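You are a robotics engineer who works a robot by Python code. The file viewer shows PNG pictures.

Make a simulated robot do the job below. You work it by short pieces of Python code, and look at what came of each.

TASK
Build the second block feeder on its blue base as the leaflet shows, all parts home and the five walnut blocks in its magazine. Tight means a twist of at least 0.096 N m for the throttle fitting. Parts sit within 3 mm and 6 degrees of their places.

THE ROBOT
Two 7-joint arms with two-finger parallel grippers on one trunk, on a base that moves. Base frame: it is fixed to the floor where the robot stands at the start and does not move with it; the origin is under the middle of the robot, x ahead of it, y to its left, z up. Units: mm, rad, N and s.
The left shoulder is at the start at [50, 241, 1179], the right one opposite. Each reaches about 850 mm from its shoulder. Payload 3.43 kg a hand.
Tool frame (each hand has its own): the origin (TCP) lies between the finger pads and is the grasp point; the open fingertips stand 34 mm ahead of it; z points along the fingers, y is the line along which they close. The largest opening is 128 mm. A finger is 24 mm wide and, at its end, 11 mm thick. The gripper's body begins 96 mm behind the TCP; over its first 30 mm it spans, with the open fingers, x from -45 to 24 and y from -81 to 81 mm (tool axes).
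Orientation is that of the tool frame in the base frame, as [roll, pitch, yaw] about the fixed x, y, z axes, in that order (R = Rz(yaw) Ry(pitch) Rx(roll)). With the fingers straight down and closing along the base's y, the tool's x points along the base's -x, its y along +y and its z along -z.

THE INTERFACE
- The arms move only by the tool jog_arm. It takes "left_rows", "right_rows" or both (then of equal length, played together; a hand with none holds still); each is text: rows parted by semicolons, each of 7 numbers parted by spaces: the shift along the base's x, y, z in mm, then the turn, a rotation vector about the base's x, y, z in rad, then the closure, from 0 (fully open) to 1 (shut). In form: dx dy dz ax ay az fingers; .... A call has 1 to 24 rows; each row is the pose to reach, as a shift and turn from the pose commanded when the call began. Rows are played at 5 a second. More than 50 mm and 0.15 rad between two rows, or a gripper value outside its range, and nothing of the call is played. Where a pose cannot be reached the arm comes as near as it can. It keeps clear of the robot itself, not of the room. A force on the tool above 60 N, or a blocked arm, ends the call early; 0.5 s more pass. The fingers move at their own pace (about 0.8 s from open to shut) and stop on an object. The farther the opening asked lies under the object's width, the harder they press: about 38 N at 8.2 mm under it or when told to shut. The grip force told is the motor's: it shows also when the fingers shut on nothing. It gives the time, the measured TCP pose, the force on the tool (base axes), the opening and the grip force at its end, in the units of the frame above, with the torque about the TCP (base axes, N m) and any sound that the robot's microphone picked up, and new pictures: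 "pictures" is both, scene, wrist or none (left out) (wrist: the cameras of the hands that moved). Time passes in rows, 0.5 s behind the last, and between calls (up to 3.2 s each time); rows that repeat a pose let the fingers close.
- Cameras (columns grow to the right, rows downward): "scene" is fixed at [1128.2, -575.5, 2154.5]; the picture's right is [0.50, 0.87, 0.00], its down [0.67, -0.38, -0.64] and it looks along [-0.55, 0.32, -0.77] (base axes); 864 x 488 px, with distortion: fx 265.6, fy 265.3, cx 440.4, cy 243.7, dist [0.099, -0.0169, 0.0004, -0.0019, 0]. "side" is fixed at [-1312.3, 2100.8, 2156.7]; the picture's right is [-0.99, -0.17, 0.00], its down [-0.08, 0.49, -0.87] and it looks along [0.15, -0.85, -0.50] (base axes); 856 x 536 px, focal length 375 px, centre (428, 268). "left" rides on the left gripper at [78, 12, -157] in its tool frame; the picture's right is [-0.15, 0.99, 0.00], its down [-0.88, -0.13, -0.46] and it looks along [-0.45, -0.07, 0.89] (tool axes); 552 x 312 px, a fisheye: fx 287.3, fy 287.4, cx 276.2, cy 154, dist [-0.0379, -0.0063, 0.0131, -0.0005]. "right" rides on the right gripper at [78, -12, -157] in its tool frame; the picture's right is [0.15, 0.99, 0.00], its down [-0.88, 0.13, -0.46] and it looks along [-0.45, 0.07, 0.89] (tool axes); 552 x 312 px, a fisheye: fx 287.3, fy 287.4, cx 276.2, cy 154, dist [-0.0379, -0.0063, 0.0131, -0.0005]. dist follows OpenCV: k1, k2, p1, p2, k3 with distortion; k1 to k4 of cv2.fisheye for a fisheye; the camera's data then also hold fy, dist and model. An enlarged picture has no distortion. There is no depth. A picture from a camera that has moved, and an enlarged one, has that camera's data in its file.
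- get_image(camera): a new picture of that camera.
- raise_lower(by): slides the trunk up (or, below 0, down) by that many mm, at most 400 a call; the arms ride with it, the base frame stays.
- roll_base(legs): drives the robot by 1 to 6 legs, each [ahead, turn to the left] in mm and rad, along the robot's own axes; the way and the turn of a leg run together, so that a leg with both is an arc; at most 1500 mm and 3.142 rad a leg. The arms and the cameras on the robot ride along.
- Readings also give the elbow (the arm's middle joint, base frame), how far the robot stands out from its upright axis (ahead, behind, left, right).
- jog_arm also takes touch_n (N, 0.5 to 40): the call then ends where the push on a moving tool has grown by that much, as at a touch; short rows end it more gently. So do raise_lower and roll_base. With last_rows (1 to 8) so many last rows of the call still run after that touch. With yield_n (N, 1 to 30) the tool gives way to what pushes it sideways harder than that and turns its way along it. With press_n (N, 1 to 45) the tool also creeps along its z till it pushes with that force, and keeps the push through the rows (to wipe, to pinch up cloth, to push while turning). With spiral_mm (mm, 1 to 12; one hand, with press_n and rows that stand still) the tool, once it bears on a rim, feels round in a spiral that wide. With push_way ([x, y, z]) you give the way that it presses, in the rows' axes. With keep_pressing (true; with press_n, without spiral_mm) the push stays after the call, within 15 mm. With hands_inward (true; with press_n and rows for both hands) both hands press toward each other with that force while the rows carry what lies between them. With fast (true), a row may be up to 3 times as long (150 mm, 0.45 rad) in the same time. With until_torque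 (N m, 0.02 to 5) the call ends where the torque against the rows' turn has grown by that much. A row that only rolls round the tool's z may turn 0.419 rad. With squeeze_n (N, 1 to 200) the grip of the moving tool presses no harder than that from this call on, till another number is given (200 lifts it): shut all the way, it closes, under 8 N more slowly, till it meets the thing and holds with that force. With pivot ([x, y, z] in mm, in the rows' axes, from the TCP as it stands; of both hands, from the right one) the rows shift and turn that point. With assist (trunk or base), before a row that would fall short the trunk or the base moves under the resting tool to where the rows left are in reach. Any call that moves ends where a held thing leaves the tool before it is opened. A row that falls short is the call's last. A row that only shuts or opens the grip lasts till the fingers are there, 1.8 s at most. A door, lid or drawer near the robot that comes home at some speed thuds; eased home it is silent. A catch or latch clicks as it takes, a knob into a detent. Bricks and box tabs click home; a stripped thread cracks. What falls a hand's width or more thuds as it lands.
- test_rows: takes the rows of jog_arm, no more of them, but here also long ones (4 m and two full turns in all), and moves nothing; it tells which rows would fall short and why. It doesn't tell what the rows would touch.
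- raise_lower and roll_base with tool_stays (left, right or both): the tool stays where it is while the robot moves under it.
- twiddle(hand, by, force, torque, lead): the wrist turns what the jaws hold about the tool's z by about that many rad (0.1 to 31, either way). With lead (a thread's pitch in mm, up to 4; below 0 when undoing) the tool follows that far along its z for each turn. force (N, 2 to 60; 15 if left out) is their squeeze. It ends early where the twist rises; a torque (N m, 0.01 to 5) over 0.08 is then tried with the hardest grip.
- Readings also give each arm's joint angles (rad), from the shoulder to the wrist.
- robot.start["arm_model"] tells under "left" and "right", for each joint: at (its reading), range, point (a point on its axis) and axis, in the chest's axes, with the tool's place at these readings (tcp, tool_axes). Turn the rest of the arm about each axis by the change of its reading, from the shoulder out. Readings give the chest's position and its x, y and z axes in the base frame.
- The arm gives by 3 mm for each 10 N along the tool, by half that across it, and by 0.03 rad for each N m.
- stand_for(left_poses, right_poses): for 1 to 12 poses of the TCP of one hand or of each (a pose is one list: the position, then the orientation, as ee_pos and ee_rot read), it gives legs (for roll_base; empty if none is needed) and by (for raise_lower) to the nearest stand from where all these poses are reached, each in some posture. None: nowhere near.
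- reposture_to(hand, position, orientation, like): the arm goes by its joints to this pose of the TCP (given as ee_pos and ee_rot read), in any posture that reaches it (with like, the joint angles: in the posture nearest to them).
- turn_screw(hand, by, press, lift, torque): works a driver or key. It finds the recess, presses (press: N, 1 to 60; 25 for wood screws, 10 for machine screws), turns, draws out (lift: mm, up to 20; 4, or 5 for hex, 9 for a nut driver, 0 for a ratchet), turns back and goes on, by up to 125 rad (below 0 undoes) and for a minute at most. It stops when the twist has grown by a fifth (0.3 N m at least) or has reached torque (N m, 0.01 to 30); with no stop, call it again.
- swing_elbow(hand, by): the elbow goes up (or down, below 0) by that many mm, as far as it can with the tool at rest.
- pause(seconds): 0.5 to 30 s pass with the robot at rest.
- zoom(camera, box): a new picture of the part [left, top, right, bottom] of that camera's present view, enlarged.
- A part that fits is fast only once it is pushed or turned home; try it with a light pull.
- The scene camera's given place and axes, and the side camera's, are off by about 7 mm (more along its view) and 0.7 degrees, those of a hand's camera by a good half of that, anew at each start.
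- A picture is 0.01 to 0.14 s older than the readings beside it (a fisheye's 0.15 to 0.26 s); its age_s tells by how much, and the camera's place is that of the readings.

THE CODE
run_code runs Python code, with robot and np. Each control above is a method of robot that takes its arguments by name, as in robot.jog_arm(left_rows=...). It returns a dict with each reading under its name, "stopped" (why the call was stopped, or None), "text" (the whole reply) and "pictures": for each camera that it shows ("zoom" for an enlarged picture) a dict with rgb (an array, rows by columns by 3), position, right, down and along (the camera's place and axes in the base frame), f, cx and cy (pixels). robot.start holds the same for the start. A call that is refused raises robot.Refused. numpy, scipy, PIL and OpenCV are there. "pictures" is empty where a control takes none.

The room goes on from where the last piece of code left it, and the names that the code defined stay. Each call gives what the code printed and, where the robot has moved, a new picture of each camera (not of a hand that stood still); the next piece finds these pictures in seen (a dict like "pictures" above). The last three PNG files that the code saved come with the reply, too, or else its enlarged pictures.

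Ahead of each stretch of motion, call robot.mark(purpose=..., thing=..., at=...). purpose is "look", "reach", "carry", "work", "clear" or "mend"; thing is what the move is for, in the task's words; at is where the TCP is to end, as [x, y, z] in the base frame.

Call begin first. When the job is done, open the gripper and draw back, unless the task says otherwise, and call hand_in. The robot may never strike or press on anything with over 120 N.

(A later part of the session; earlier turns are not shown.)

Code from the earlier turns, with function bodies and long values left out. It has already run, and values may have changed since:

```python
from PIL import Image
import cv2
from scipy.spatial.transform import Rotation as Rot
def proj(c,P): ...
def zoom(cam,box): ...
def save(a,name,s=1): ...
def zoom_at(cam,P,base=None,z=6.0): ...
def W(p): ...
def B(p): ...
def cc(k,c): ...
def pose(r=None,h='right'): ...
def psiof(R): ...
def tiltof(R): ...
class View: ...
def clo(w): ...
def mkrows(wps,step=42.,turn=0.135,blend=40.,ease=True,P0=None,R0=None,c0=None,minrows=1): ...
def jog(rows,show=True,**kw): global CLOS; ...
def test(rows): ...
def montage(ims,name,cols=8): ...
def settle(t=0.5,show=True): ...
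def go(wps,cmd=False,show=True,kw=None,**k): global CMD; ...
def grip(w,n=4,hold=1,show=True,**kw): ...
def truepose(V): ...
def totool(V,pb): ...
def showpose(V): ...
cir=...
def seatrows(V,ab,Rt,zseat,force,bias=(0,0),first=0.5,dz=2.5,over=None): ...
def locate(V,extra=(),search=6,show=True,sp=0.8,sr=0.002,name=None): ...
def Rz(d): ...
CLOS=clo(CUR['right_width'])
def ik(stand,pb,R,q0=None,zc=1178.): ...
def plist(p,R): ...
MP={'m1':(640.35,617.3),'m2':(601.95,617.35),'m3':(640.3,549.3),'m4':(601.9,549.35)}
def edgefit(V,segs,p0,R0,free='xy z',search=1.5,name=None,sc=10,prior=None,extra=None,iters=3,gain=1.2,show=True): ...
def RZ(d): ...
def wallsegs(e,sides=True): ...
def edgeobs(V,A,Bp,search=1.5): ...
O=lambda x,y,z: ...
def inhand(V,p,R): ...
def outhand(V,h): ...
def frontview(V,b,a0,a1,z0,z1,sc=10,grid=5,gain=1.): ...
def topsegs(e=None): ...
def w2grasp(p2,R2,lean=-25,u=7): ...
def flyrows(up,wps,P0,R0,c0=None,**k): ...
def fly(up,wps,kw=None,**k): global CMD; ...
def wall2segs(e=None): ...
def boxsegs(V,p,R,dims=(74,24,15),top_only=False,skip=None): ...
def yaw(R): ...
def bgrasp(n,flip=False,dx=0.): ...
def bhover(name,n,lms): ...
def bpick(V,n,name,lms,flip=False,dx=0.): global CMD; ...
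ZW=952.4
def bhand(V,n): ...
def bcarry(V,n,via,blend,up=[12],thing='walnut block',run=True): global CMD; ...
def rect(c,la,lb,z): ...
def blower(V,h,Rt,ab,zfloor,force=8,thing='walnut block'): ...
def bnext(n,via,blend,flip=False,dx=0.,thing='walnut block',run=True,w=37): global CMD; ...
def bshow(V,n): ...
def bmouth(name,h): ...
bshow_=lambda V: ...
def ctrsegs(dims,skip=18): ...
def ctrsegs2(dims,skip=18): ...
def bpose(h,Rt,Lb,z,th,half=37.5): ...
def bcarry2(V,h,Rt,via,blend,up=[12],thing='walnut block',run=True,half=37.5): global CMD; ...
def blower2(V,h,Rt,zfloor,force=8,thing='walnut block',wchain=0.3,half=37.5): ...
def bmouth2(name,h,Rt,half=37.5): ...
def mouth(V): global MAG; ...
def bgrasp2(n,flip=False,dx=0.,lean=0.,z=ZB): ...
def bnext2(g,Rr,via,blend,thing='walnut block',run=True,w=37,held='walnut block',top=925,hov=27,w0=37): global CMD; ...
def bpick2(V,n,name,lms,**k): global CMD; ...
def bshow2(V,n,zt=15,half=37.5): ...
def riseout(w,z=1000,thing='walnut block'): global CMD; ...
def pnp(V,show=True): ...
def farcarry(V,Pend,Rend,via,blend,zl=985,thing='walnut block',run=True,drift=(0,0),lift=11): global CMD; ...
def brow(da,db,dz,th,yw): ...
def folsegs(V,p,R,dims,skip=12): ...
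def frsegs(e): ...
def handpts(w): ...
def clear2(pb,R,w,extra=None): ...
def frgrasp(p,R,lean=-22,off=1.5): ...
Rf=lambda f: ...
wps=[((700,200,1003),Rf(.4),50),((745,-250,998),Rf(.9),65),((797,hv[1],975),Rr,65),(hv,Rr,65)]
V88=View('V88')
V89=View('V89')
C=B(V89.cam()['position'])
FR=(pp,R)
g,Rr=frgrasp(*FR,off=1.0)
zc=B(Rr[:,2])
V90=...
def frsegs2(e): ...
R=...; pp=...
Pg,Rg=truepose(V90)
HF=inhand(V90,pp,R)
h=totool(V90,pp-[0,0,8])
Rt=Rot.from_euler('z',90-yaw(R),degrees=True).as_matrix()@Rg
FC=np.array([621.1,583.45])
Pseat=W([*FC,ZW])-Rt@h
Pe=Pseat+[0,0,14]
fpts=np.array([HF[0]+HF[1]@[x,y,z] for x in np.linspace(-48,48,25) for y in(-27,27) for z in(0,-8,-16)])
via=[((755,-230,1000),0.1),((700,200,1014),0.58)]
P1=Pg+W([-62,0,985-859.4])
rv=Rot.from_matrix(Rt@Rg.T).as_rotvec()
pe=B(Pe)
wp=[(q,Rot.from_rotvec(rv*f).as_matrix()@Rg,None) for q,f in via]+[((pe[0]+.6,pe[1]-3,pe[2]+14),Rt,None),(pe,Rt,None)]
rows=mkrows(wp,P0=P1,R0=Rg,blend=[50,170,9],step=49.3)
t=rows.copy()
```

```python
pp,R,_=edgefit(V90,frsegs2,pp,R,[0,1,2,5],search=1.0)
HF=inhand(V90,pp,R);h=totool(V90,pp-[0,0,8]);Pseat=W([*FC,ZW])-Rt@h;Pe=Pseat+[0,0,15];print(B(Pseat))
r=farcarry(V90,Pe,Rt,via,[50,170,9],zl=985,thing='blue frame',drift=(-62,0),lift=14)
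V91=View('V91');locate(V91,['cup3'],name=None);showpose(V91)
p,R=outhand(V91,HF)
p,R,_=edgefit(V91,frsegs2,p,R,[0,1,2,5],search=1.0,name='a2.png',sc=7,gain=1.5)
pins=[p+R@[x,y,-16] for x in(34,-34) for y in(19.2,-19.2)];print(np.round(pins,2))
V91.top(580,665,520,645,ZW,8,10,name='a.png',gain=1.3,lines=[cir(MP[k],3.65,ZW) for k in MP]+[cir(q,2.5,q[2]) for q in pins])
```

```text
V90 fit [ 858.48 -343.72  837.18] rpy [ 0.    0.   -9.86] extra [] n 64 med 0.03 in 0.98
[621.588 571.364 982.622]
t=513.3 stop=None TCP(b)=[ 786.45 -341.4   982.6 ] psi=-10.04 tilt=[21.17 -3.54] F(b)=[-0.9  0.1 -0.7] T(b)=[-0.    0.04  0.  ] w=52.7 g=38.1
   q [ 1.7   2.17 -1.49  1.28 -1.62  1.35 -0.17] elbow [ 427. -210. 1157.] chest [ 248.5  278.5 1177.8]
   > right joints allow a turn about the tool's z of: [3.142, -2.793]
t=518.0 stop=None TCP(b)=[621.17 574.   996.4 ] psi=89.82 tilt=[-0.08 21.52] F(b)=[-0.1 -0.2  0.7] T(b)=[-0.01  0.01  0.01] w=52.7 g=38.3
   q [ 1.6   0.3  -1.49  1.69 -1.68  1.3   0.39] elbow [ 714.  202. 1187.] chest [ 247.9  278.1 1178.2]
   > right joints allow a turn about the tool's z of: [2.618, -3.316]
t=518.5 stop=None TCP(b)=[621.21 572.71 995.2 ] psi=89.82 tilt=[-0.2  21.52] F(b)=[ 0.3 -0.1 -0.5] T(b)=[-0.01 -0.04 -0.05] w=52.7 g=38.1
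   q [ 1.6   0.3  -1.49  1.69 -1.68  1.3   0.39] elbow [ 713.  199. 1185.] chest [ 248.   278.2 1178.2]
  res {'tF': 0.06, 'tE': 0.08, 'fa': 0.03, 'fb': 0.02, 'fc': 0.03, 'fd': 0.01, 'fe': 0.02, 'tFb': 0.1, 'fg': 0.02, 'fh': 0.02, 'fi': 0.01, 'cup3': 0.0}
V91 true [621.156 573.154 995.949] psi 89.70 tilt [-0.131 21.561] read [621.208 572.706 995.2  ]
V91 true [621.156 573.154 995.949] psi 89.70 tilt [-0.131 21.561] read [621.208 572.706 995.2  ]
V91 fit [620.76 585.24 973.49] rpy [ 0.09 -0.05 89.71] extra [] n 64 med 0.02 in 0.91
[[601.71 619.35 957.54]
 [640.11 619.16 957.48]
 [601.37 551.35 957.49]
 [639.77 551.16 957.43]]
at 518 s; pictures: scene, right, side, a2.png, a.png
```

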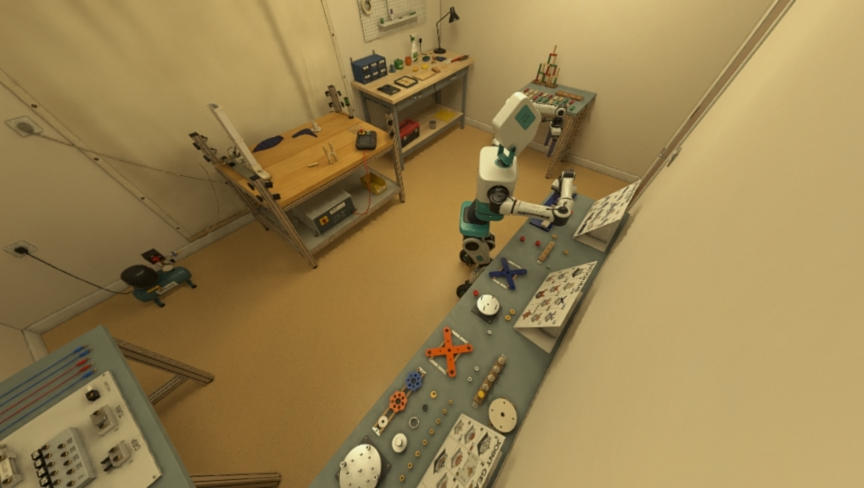

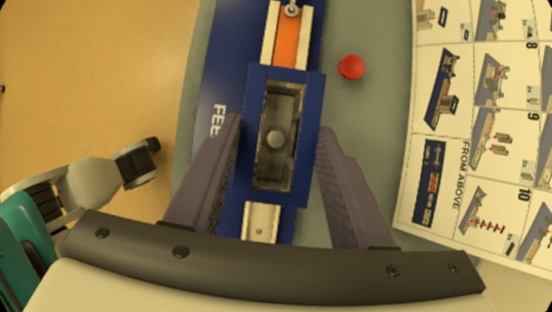

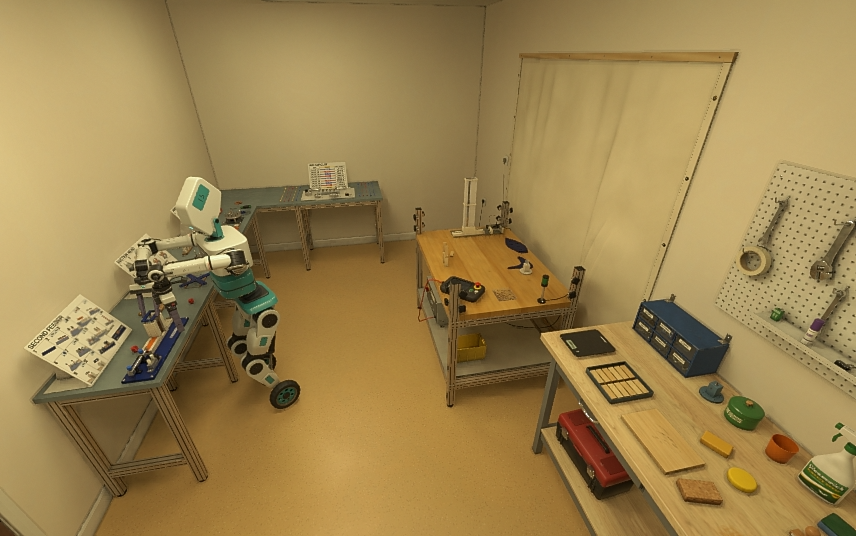

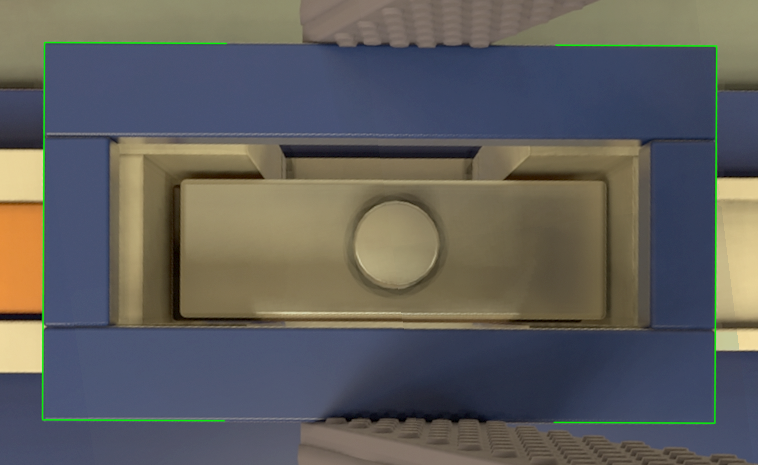

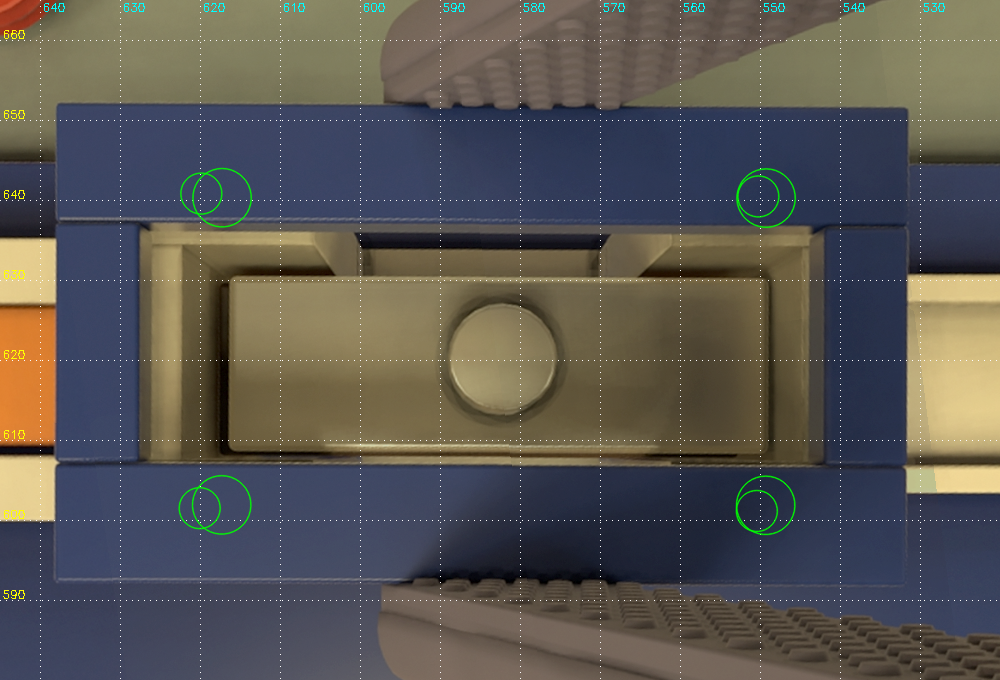

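```python
FC=np.array([621.05,583.55]);Pseat=W([*FC,ZW])-Rt@h;ps=B(Pseat)
robot.mark(purpose='work',thing='blue frame',at=list(map(float,Pseat)))
rows=seatrows(V91,ps[:2],Rt,ps[2],18,dz=2.2)
r=jog(rows,touch_n=18);print('went down',B(V91.P)[2]-B(pose()[0])[2])
```

```text
correct [ 0.38 -1.69] turn [-0.05 -0.09  0.25] to go 13.3
t=521.9 stop=stopped in row 13 (right hand): the force on the tool changed by as much as was asked; the commanded pose now lies on the row's line, as far along as the tool got TCP(b)=[623.68 571.34 983.5 ] psi=89.82 tilt=[-0.14 21.41] F(b)=[-2.  -1.5  2.6] T(b)=[0.11 0.13 0.04] w=52.7 g=38.2
   q [ 1.58  0.31 -1.5   1.69 -1.7   1.28  0.39] elbow [ 714.  196. 1183.] chest [ 247.6  277.8 1178. ]
   > right joints allow a turn about the tool's z of: [2.618, -3.316]
   > stopped in row 13 (right hand): the force on the tool changed by as much as was asked; the commanded pose now lies on the row's line, as far along as the tool got
went down 11.700000000000045
at 522 s; pictures: scene, right, side
```

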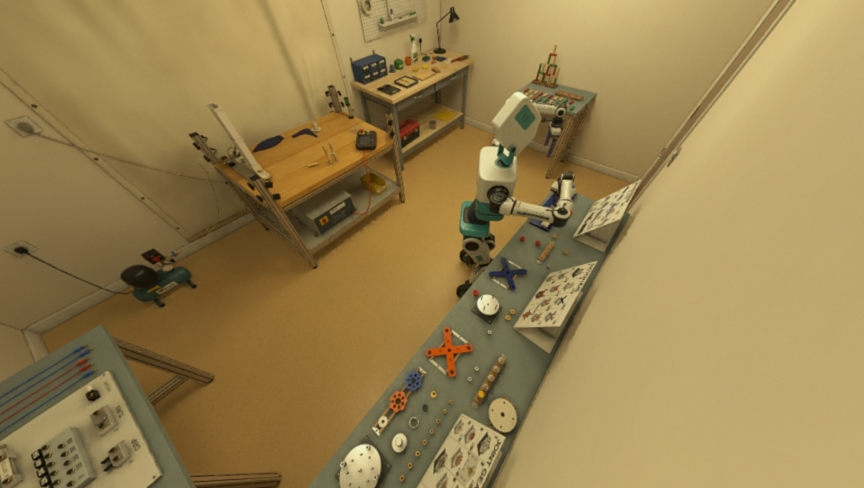

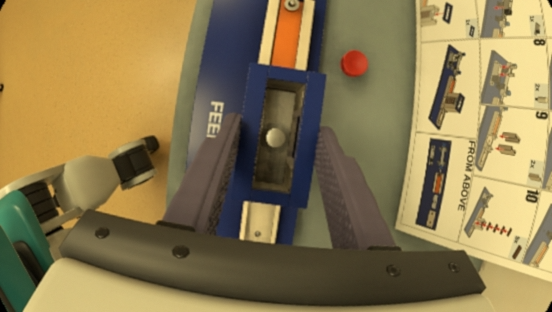

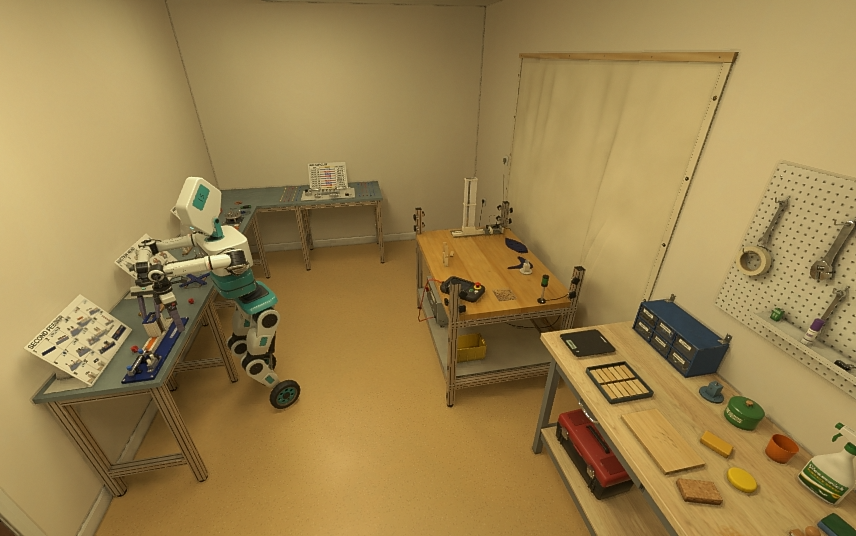

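```python
V92=View('V92');locate(V92,['cup3'],name=None);showpose(V92)
p,R=outhand(V92,HF)
p,R,_=edgefit(V92,frsegs2,p,R,[0,1,2,3,4,5],search=1.0,name='a2.png',sc=7,gain=1.5)
V92.top(590,655,530,637,ZW,12,10,name='a.png',gain=1.3)
c=cc('side',zoom_at('side',W((621,583,930))))
u,v=proj(c,W((621,583,930)))[0];im=c['rgb'][max(0,int(v)-130):int(v)+130,max(0,int(u)-130):int(u)+130];save(im,'a3.png',3)
```

```text
res {'tF': 0.05, 'tE': 0.08, 'fa': 0.05, 'fb': 0.02, 'fc': 0.03, 'fd': 0.03, 'fe': 0.0, 'tFb': 0.05, 'fg': 0.03, 'fh': 0.05, 'fi': 0.03, 'cup3': 0.08}
V92 true [622.573 571.686 983.14 ] psi 89.83 tilt [-0.186 21.431] read [623.684 571.339 983.5  ]
V92 true [622.573 571.686 983.14 ] psi 89.83 tilt [-0.186 21.431] read [623.684 571.339 983.5  ]
V92 fit [622.18 583.73 960.77] rpy [ 0.59  0.44 89.83] extra [] n 64 med 0.03 in 0.89
at 522 s; pictures: a2.png, a.png, a3.png
```

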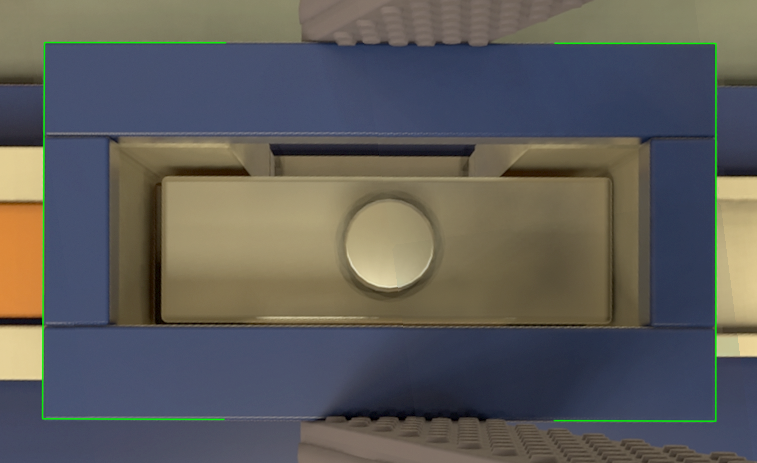

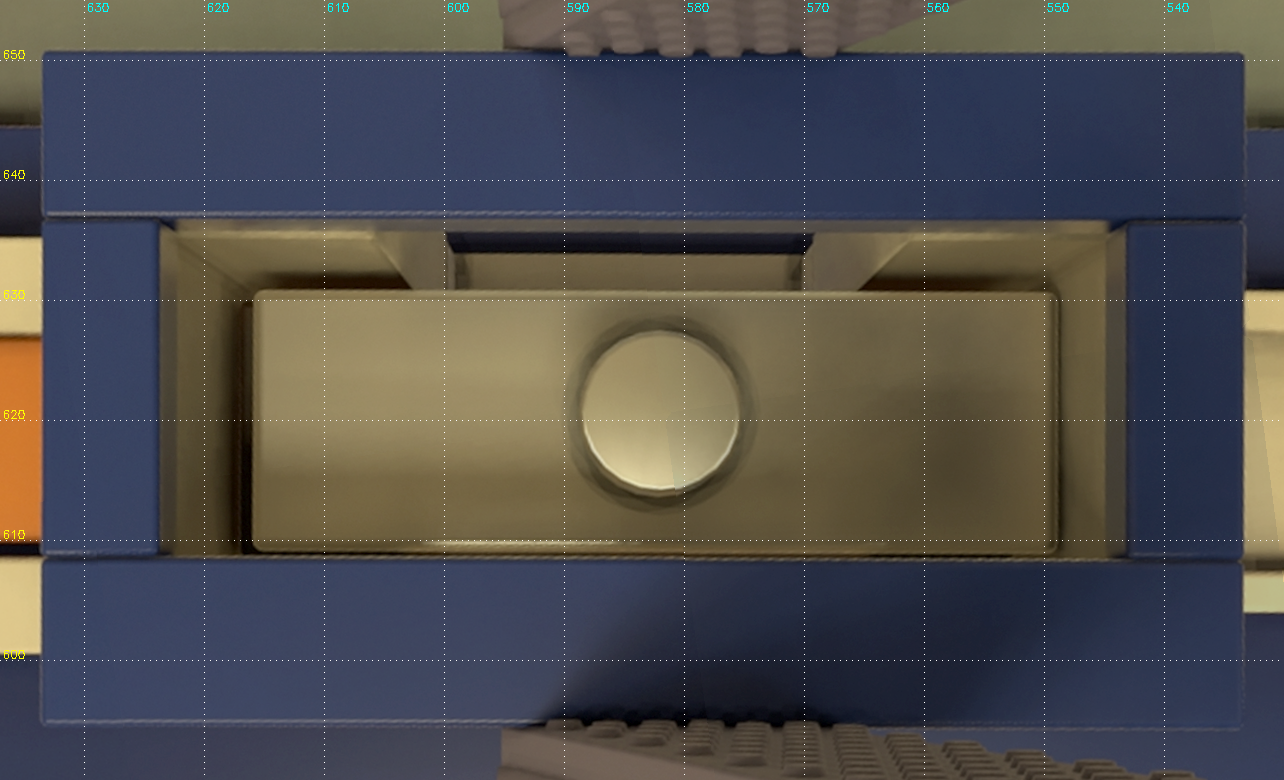

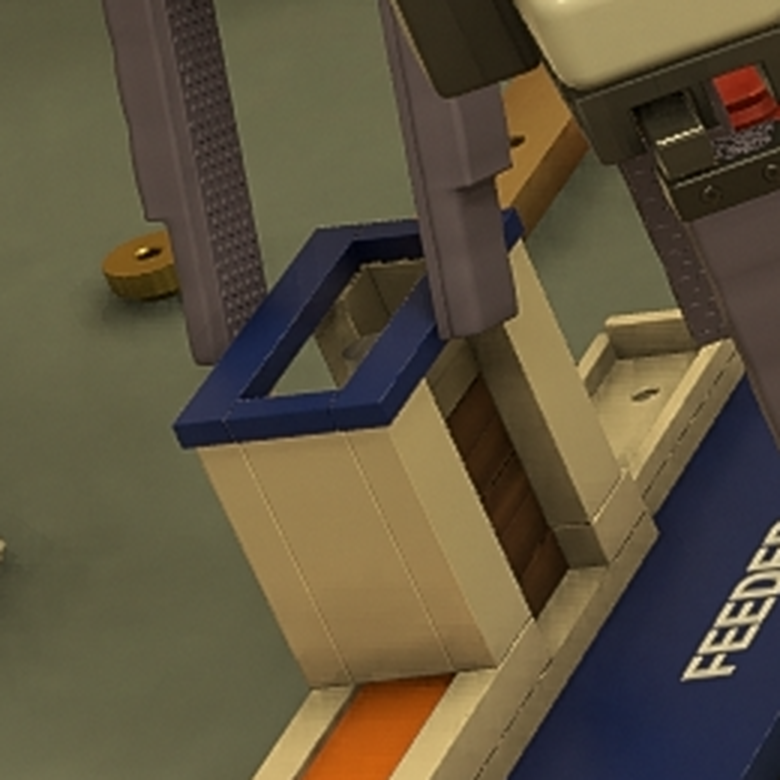

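```python
r=jog([[*W([-1.4,-0.2,-z]),0,0,0,CLOS] for z in(0,2,4.5,7,9.5,12,14.5,17,19.5)],touch_n=28)
V93=View('V93');locate(V93,['cup3'],name=None);showpose(V93)
p,R=outhand(V93,HF)
p,R,_=edgefit(V93,frsegs2,p,R,[0,1,2,3,4,5],search=1.0)
V93.top(590,655,530,637,ZW,12,10,name='a.png',gain=1.3)
```

```text
t=524.2 stop=stopped in row 9 (right hand): the force on the tool changed by as much as was asked; the commanded pose now lies on the row's line, as far along as the tool got TCP(b)=[621.94 570.4  983.6 ] psi=89.65 tilt=[ 0.28 22.15] F(b)=[-0.3 -0.5  4.2] T(b)=[ 0.26 -0.01 -0.02] w=52.6 g=38.1
   q [ 1.57  0.32 -1.5   1.71 -1.71  1.27  0.41] elbow [ 713.  195. 1179.] chest [ 247.7  277.7 1177.9]
   > right joints allow a turn about the tool's z of: [2.618, -3.316]
   > stopped in row 9 (right hand): the force on the tool changed by as much as was asked; the commanded pose now lies on the row's line, as far along as the tool got
  res {'tF': 0.06, 'tE': 0.09, 'fa': 0.05, 'fb': 0.01, 'fc': 0.03, 'fd': 0.05, 'fe': 0.04, 'tFb': 0.06, 'fg': 0.03, 'fh': 0.06, 'fi': 0.03, 'cup3': 0.03}
V93 true [622.011 571.332 982.602] psi 89.74 tilt [ 0.181 22.127] read [621.937 570.397 983.6  ]
V93 true [622.011 571.332 982.602] psi 89.74 tilt [ 0.181 22.127] read [621.937 570.397 983.6  ]
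V93 fit [621.79 583.71 960.63] rpy [ 0.38  0.59 89.54] extra [] n 64 med 0.02 in 0.88
at 524 s; pictures: scene, side, a.png
```

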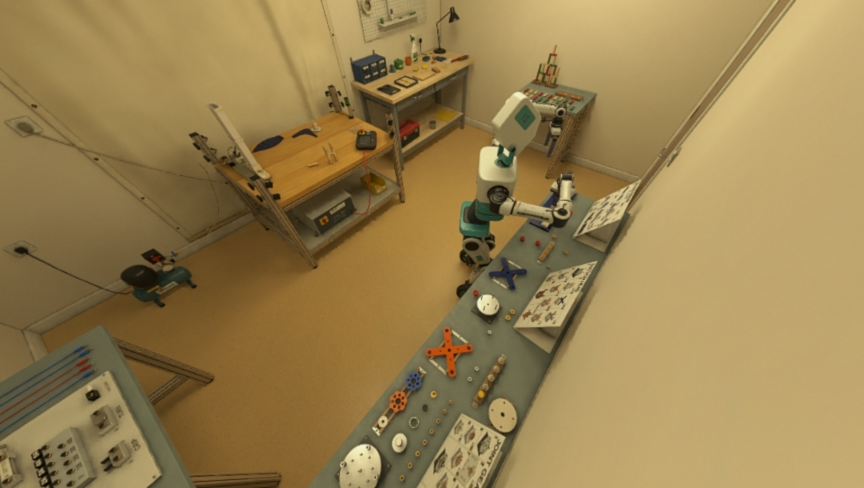

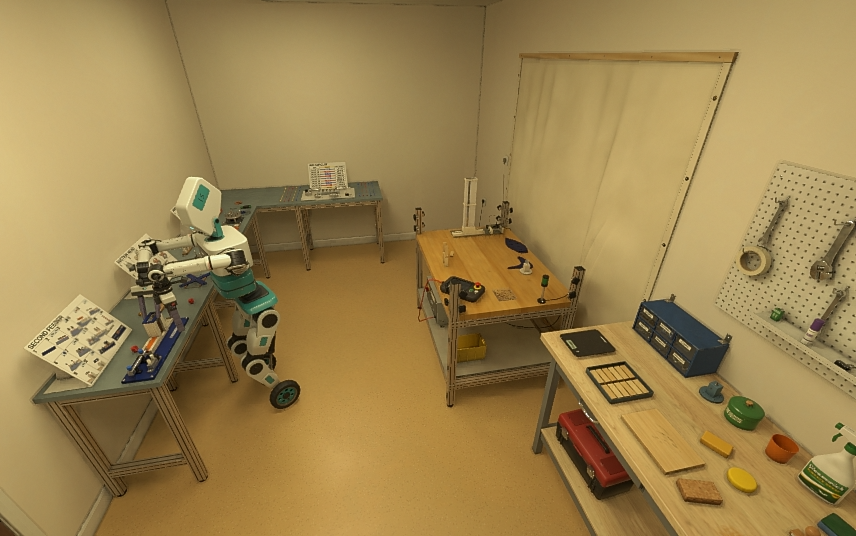

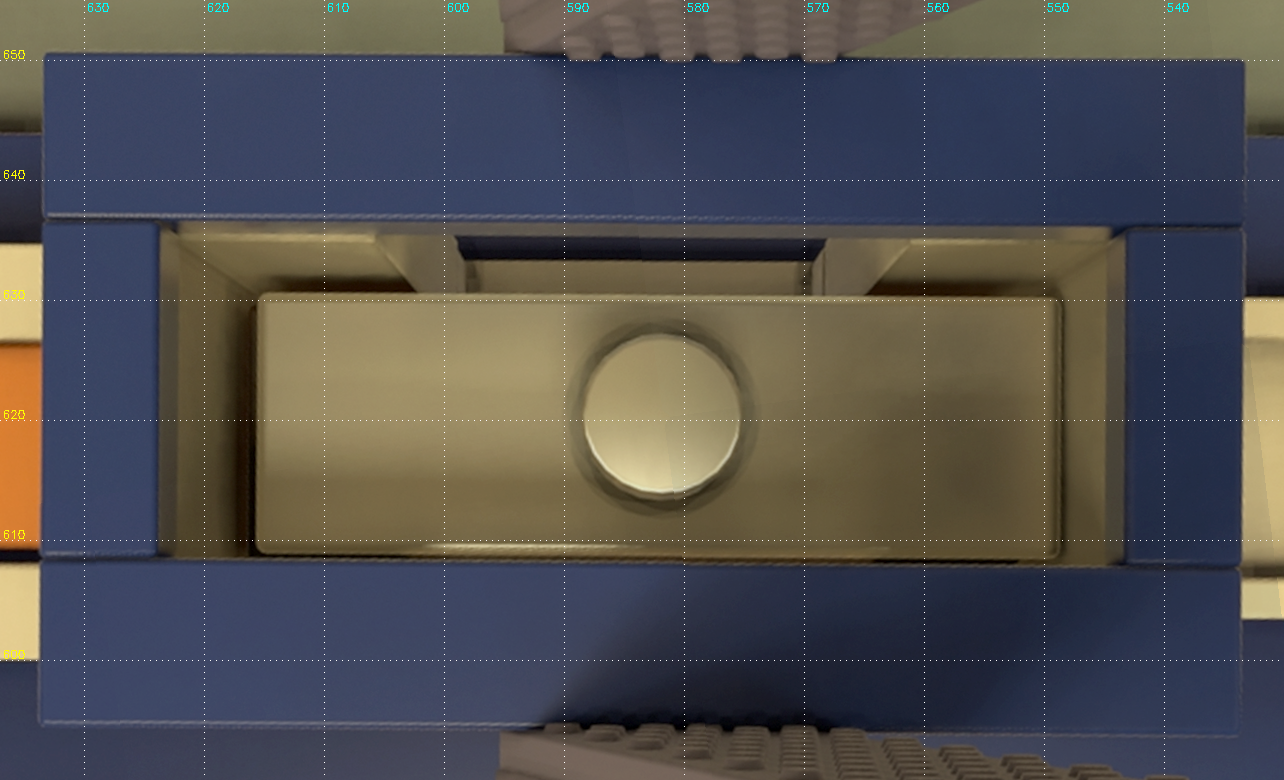

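```python
CMD=pose();p=B(CMD[0]);zc=B(CMD[1][:,2]);end=p-135*zc
robot.mark(purpose='clear',thing='blue frame',at=list(map(float,W(end))))
rows=[[0,0,0,0,0,0,clo(72)]]+[[*W(-s*zc),0,0,0,clo(w)] for s,w in((14,72),(45,80),(85,100),(118,120),(135,128))]
test(np.array(rows))
r=jog(rows)
settle()
V94=View('V94');locate(V94,['cup3','scC','nut'],name=None);showpose(V94)
def frsegs3(e):
    L,Wd=48.02,26.95;S=[]
    for s in(-1,1): S+=[((s*L,-Wd,0),(s*L,Wd,0)),((-L,s*Wd,0),(L,s*Wd,0))]
    return S
p,R,_=edgefit(V94,frsegs3,(621.5,583.5,960.5),RZ(90),[0,1,2,5],search=2.0,name='a2.png',sc=7,gain=1.5)
c=cc('side',zoom_at('side',W((600,690,890))));save(c['rgb'],'a3.png',2)
c=cc('scene',zoom_at('scene',W((600,690,890))));save(c['rgb'],'a.png',2)
```

```text
6 every row is in reach
t=526.5 stop=None TCP(b)=[ 622.25  516.49 1104.5 ] psi=90.11 tilt=[-0.13 21.62] F(b)=[ 0.5 -0.3 -0.2] T(b)=[0.01 0.02 0.03] w=127.8 g=0.1
   q [ 1.76  0.44 -1.32  1.8  -1.47  1.48  0.39] elbow [ 717.  156. 1238.] chest [ 248.   278.2 1178.2]
   > right joints allow a turn about the tool's z of: [2.618, -3.316]
t=527.0 stop=None TCP(b)=[ 622.25  516.49 1104.5 ] psi=90.11 tilt=[-0.25 21.62] F(b)=[-0.1  0.4 -0.5] T(b)=[0.01 0.01 0.01] w=127.8 g=0.1
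   q [ 1.76  0.44 -1.32  1.8  -1.47  1.48  0.39] elbow [ 717.  156. 1238.] chest [ 248.   278.1 1178.2]
  res {'tF': 0.03, 'tE': 0.02, 'tD': 0.01, 'tR': 0.06, 't2': 0.05, 'fb': 0.02, 'fc': 0.03, 'fd': 0.04, 'fe': 0.14, 'tFb': 0.04, 'fg': 0.01, 'fh': 0.07, 'fi': 0.04, 'cup3': 0.13, 'scC': 0.07, 'nut': 0.07}
V94 true [ 621.636  516.347 1104.623] psi 90.03 tilt [-0.279 21.601] read [ 622.25   516.487 1104.5  ]
V94 true [ 621.636  516.347 1104.623] psi 90.03 tilt [-0.279 21.601] read [ 622.25   516.487 1104.5  ]
V94 fit [622.13 582.52 962.23] rpy [ 0.    0.   89.78] extra [] n 98 med 0.05 in 0.83
at 527 s; pictures: scene, right, side, a2.png, a3.png, a.png
```

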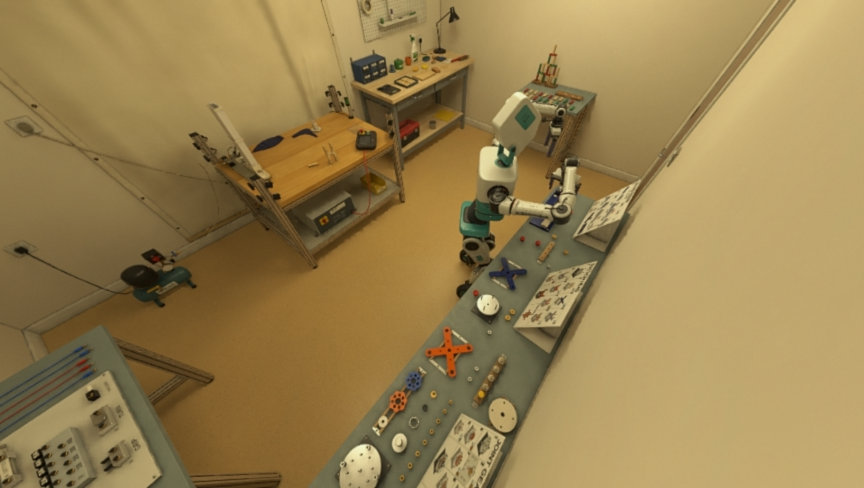

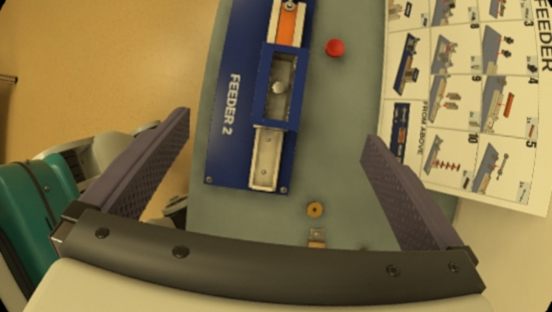

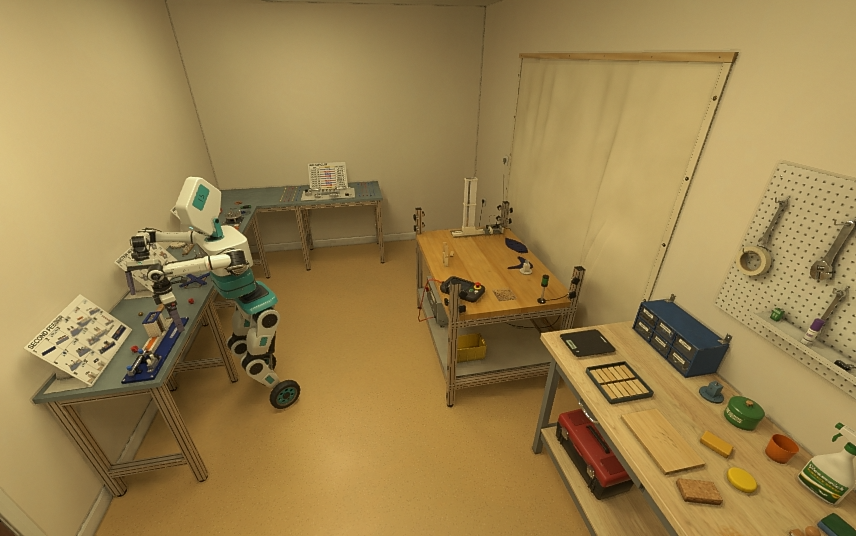

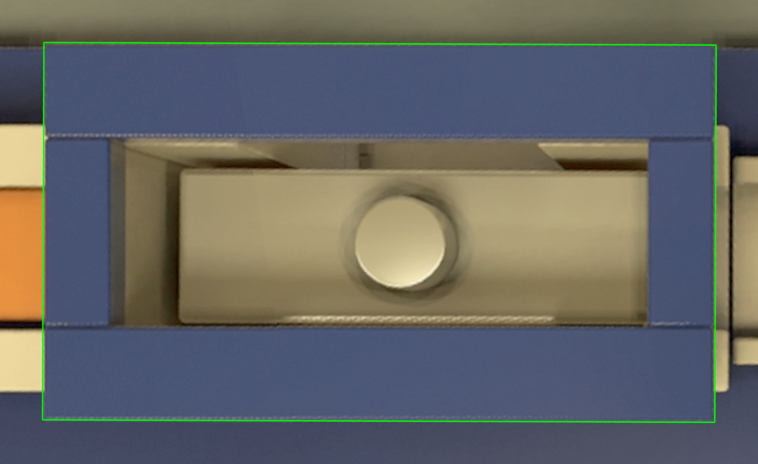

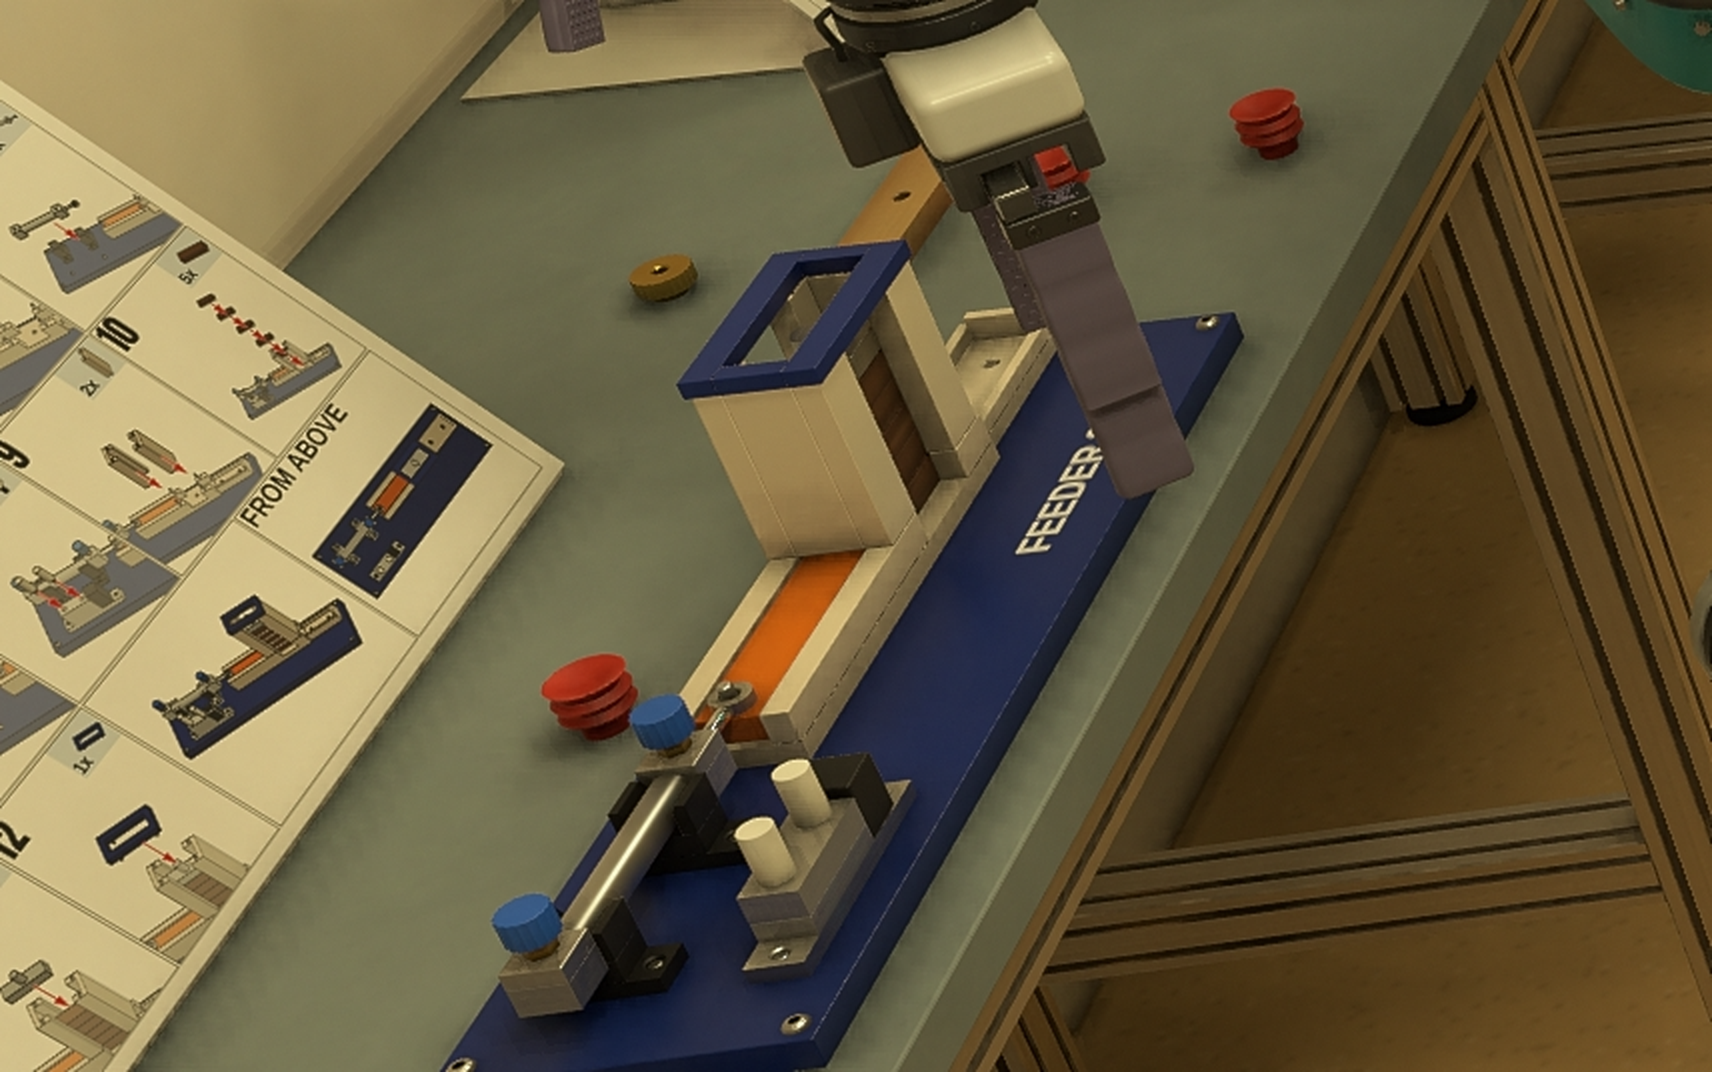

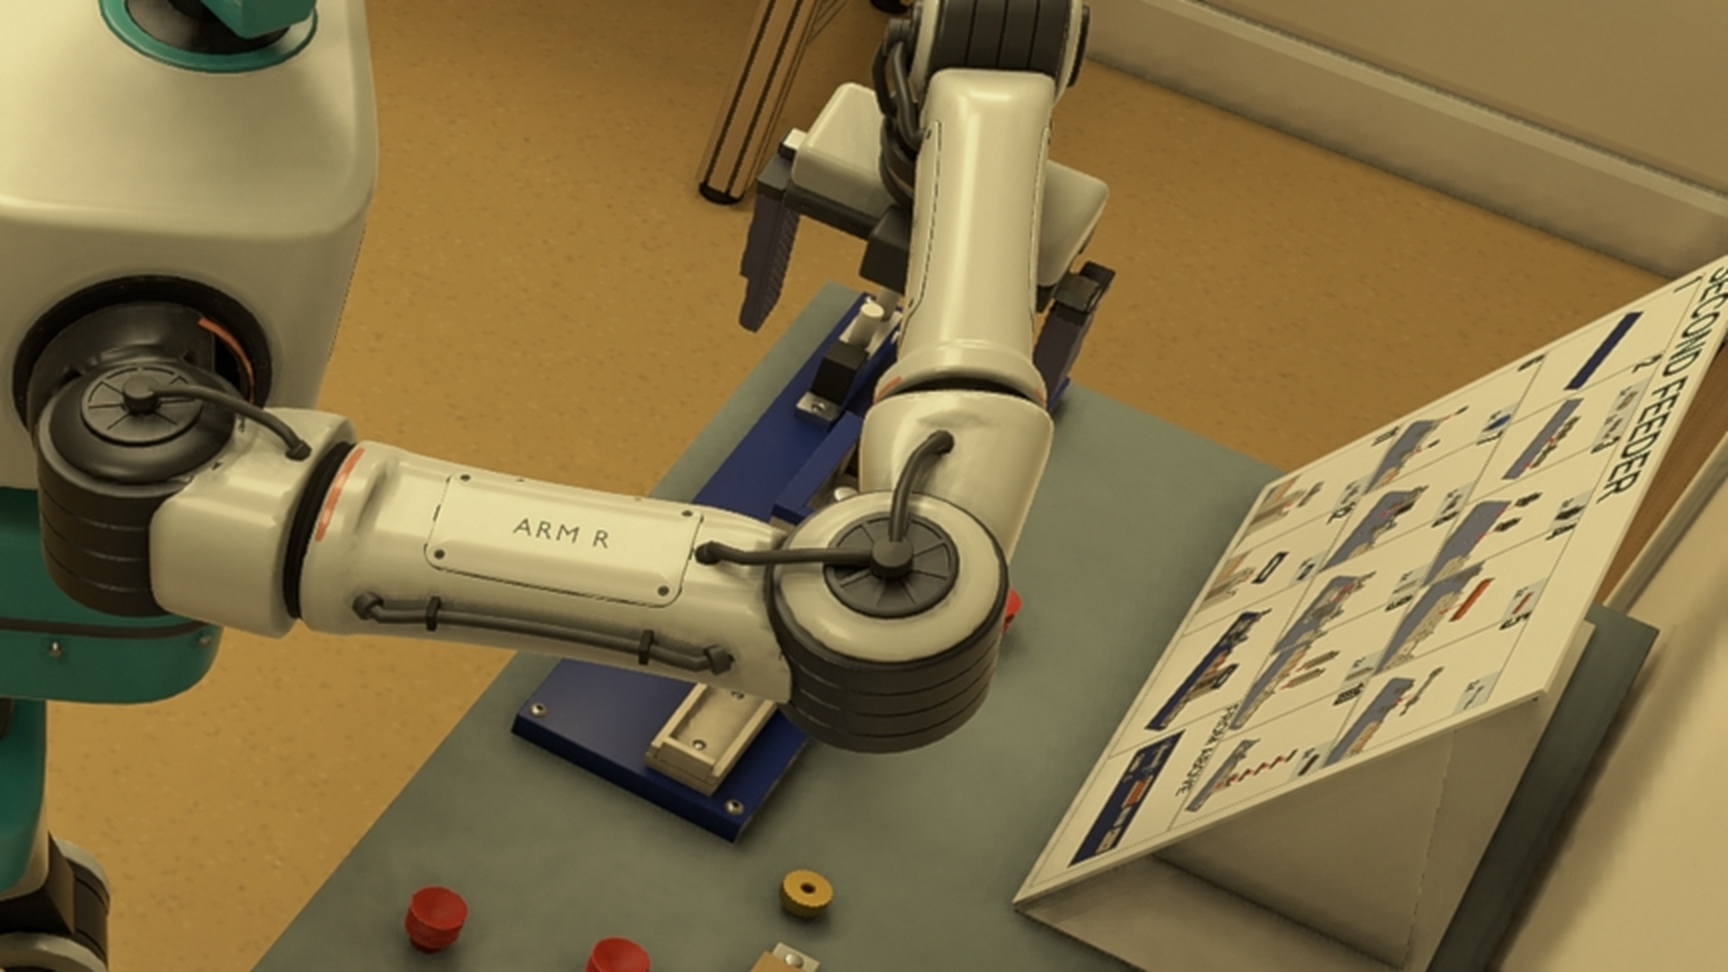

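```python
r=robot.get_image(camera='left');c=r['pictures']['left'];save(c['rgb'],'a.png',2);print(B(c['position']))
uv=proj(c,W(np.array([(621,583,900),(600,820,860)])));print(uv)
```

```text
[ 293.241  830.372 1279.1  ]
[[ 79.778 157.052]
 [201.851 184.542]]
at 527 s; pictures: a.png
```

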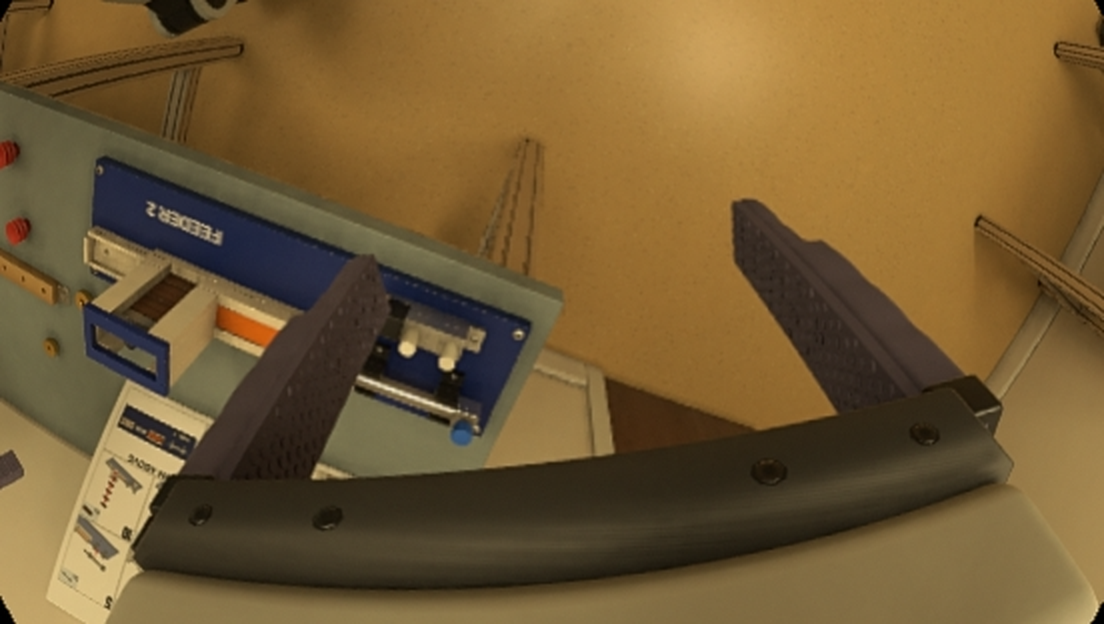

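```python
z=zoom('left',[32,112,124,204]);print(z['rgb'].shape)
def rectify(c,a,b0,b1,z0,z1,sc=7):
    w=int((b1-b0)*sc);hh=int((z1-z0)*sc);ii,jj=np.meshgrid(np.arange(w),np.arange(hh))
    uv=proj(c,W(np.c_[np.full(w*hh,a),b1-ii.ravel()/sc,z1-jj.ravel()/sc])).astype(np.float32)
    return cv2.remap(c['rgb'],uv[:,0].reshape(hh,w),uv[:,1].reshape(hh,w),cv2.INTER_CUBIC)
im=rectify(z,596,505,665,820,985,6);im=(255*(im/255.)**(1/1.5)).astype(np.uint8)
for zz in range(820,985,10):
    y=int((985-zz)*6)
    if y<len(im): im[y,::10]=255;cv2.putText(im,str(zz),(2,y-2),0,0.4,(255,255,0),1)
save(im,'a.png');save(np.rot90(z['rgb'],2),'a2.png',2)
# the frame's top from the right hand's view, with its height held at the value measured close up
_=edgefit(V94,frsegs3,(622,583,960.6),RZ(89.8),[0,1,5],search=1.5)
print(B(V94.cam()['position']))
```

```text
(552, 552, 3)
V94 fit [622.07 582.8  960.6 ] rpy [ 0.    0.   89.78] extra [] n 98 med 0.07 in 0.59
[ 609.182  531.61  1277.413]
at 527 s; pictures: a.png, a2.png
```

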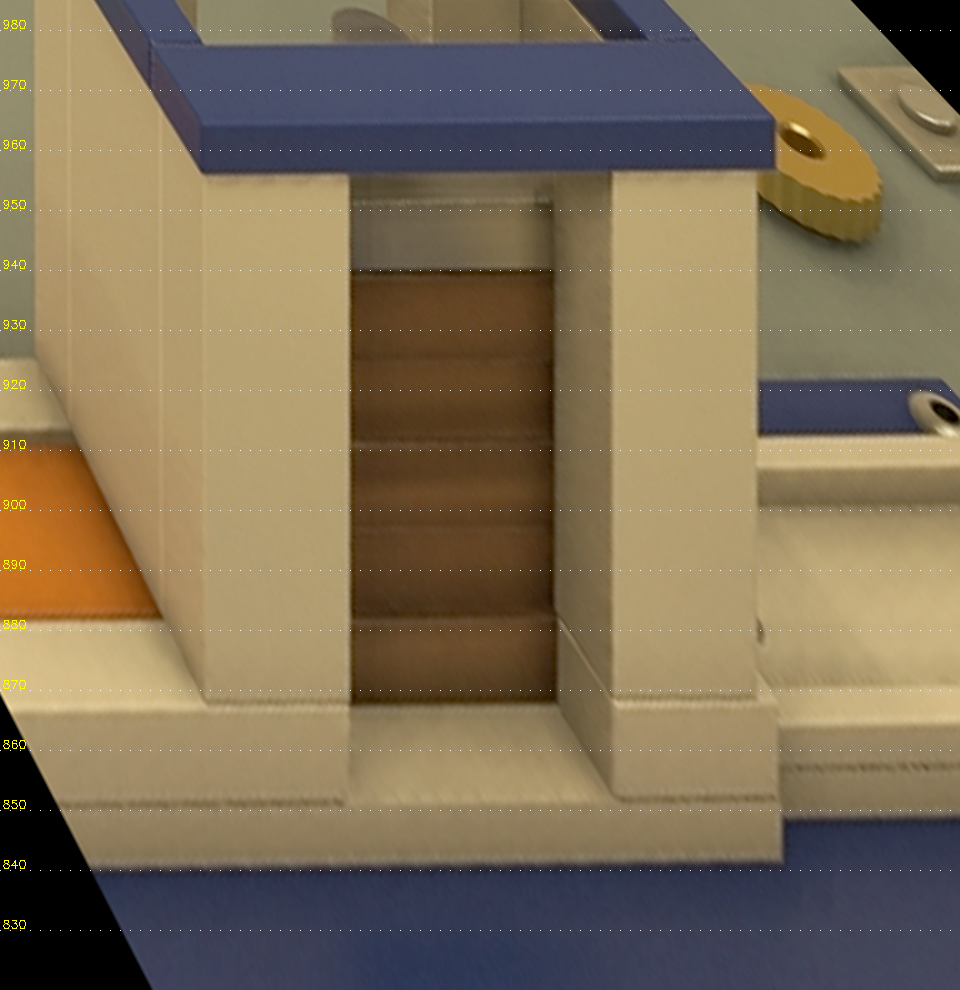

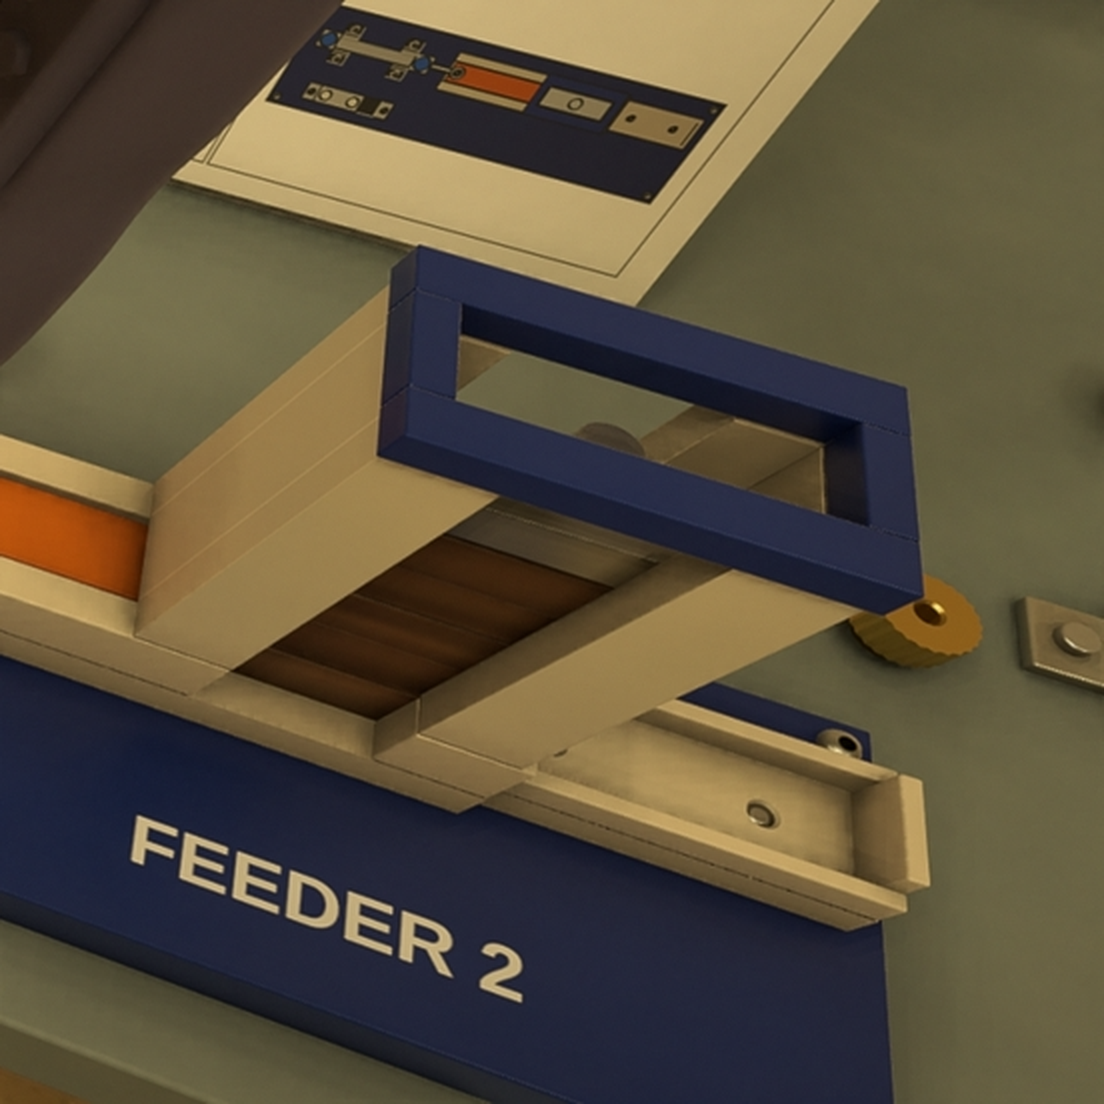

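```python
r=robot.get_image(camera='scene');now=r['pictures']['scene']['rgb'];was=robot.start['pictures']['scene']['rgb']
crop=lambda a:np.array(Image.fromarray(a[170:460,370:660]).resize((870,870),Image.LANCZOS))
montage([crop(was),crop(now)],'a.png',2)
print(r['text'][:600])
```

```text
taken
at 527 s; pictures: a.png
```

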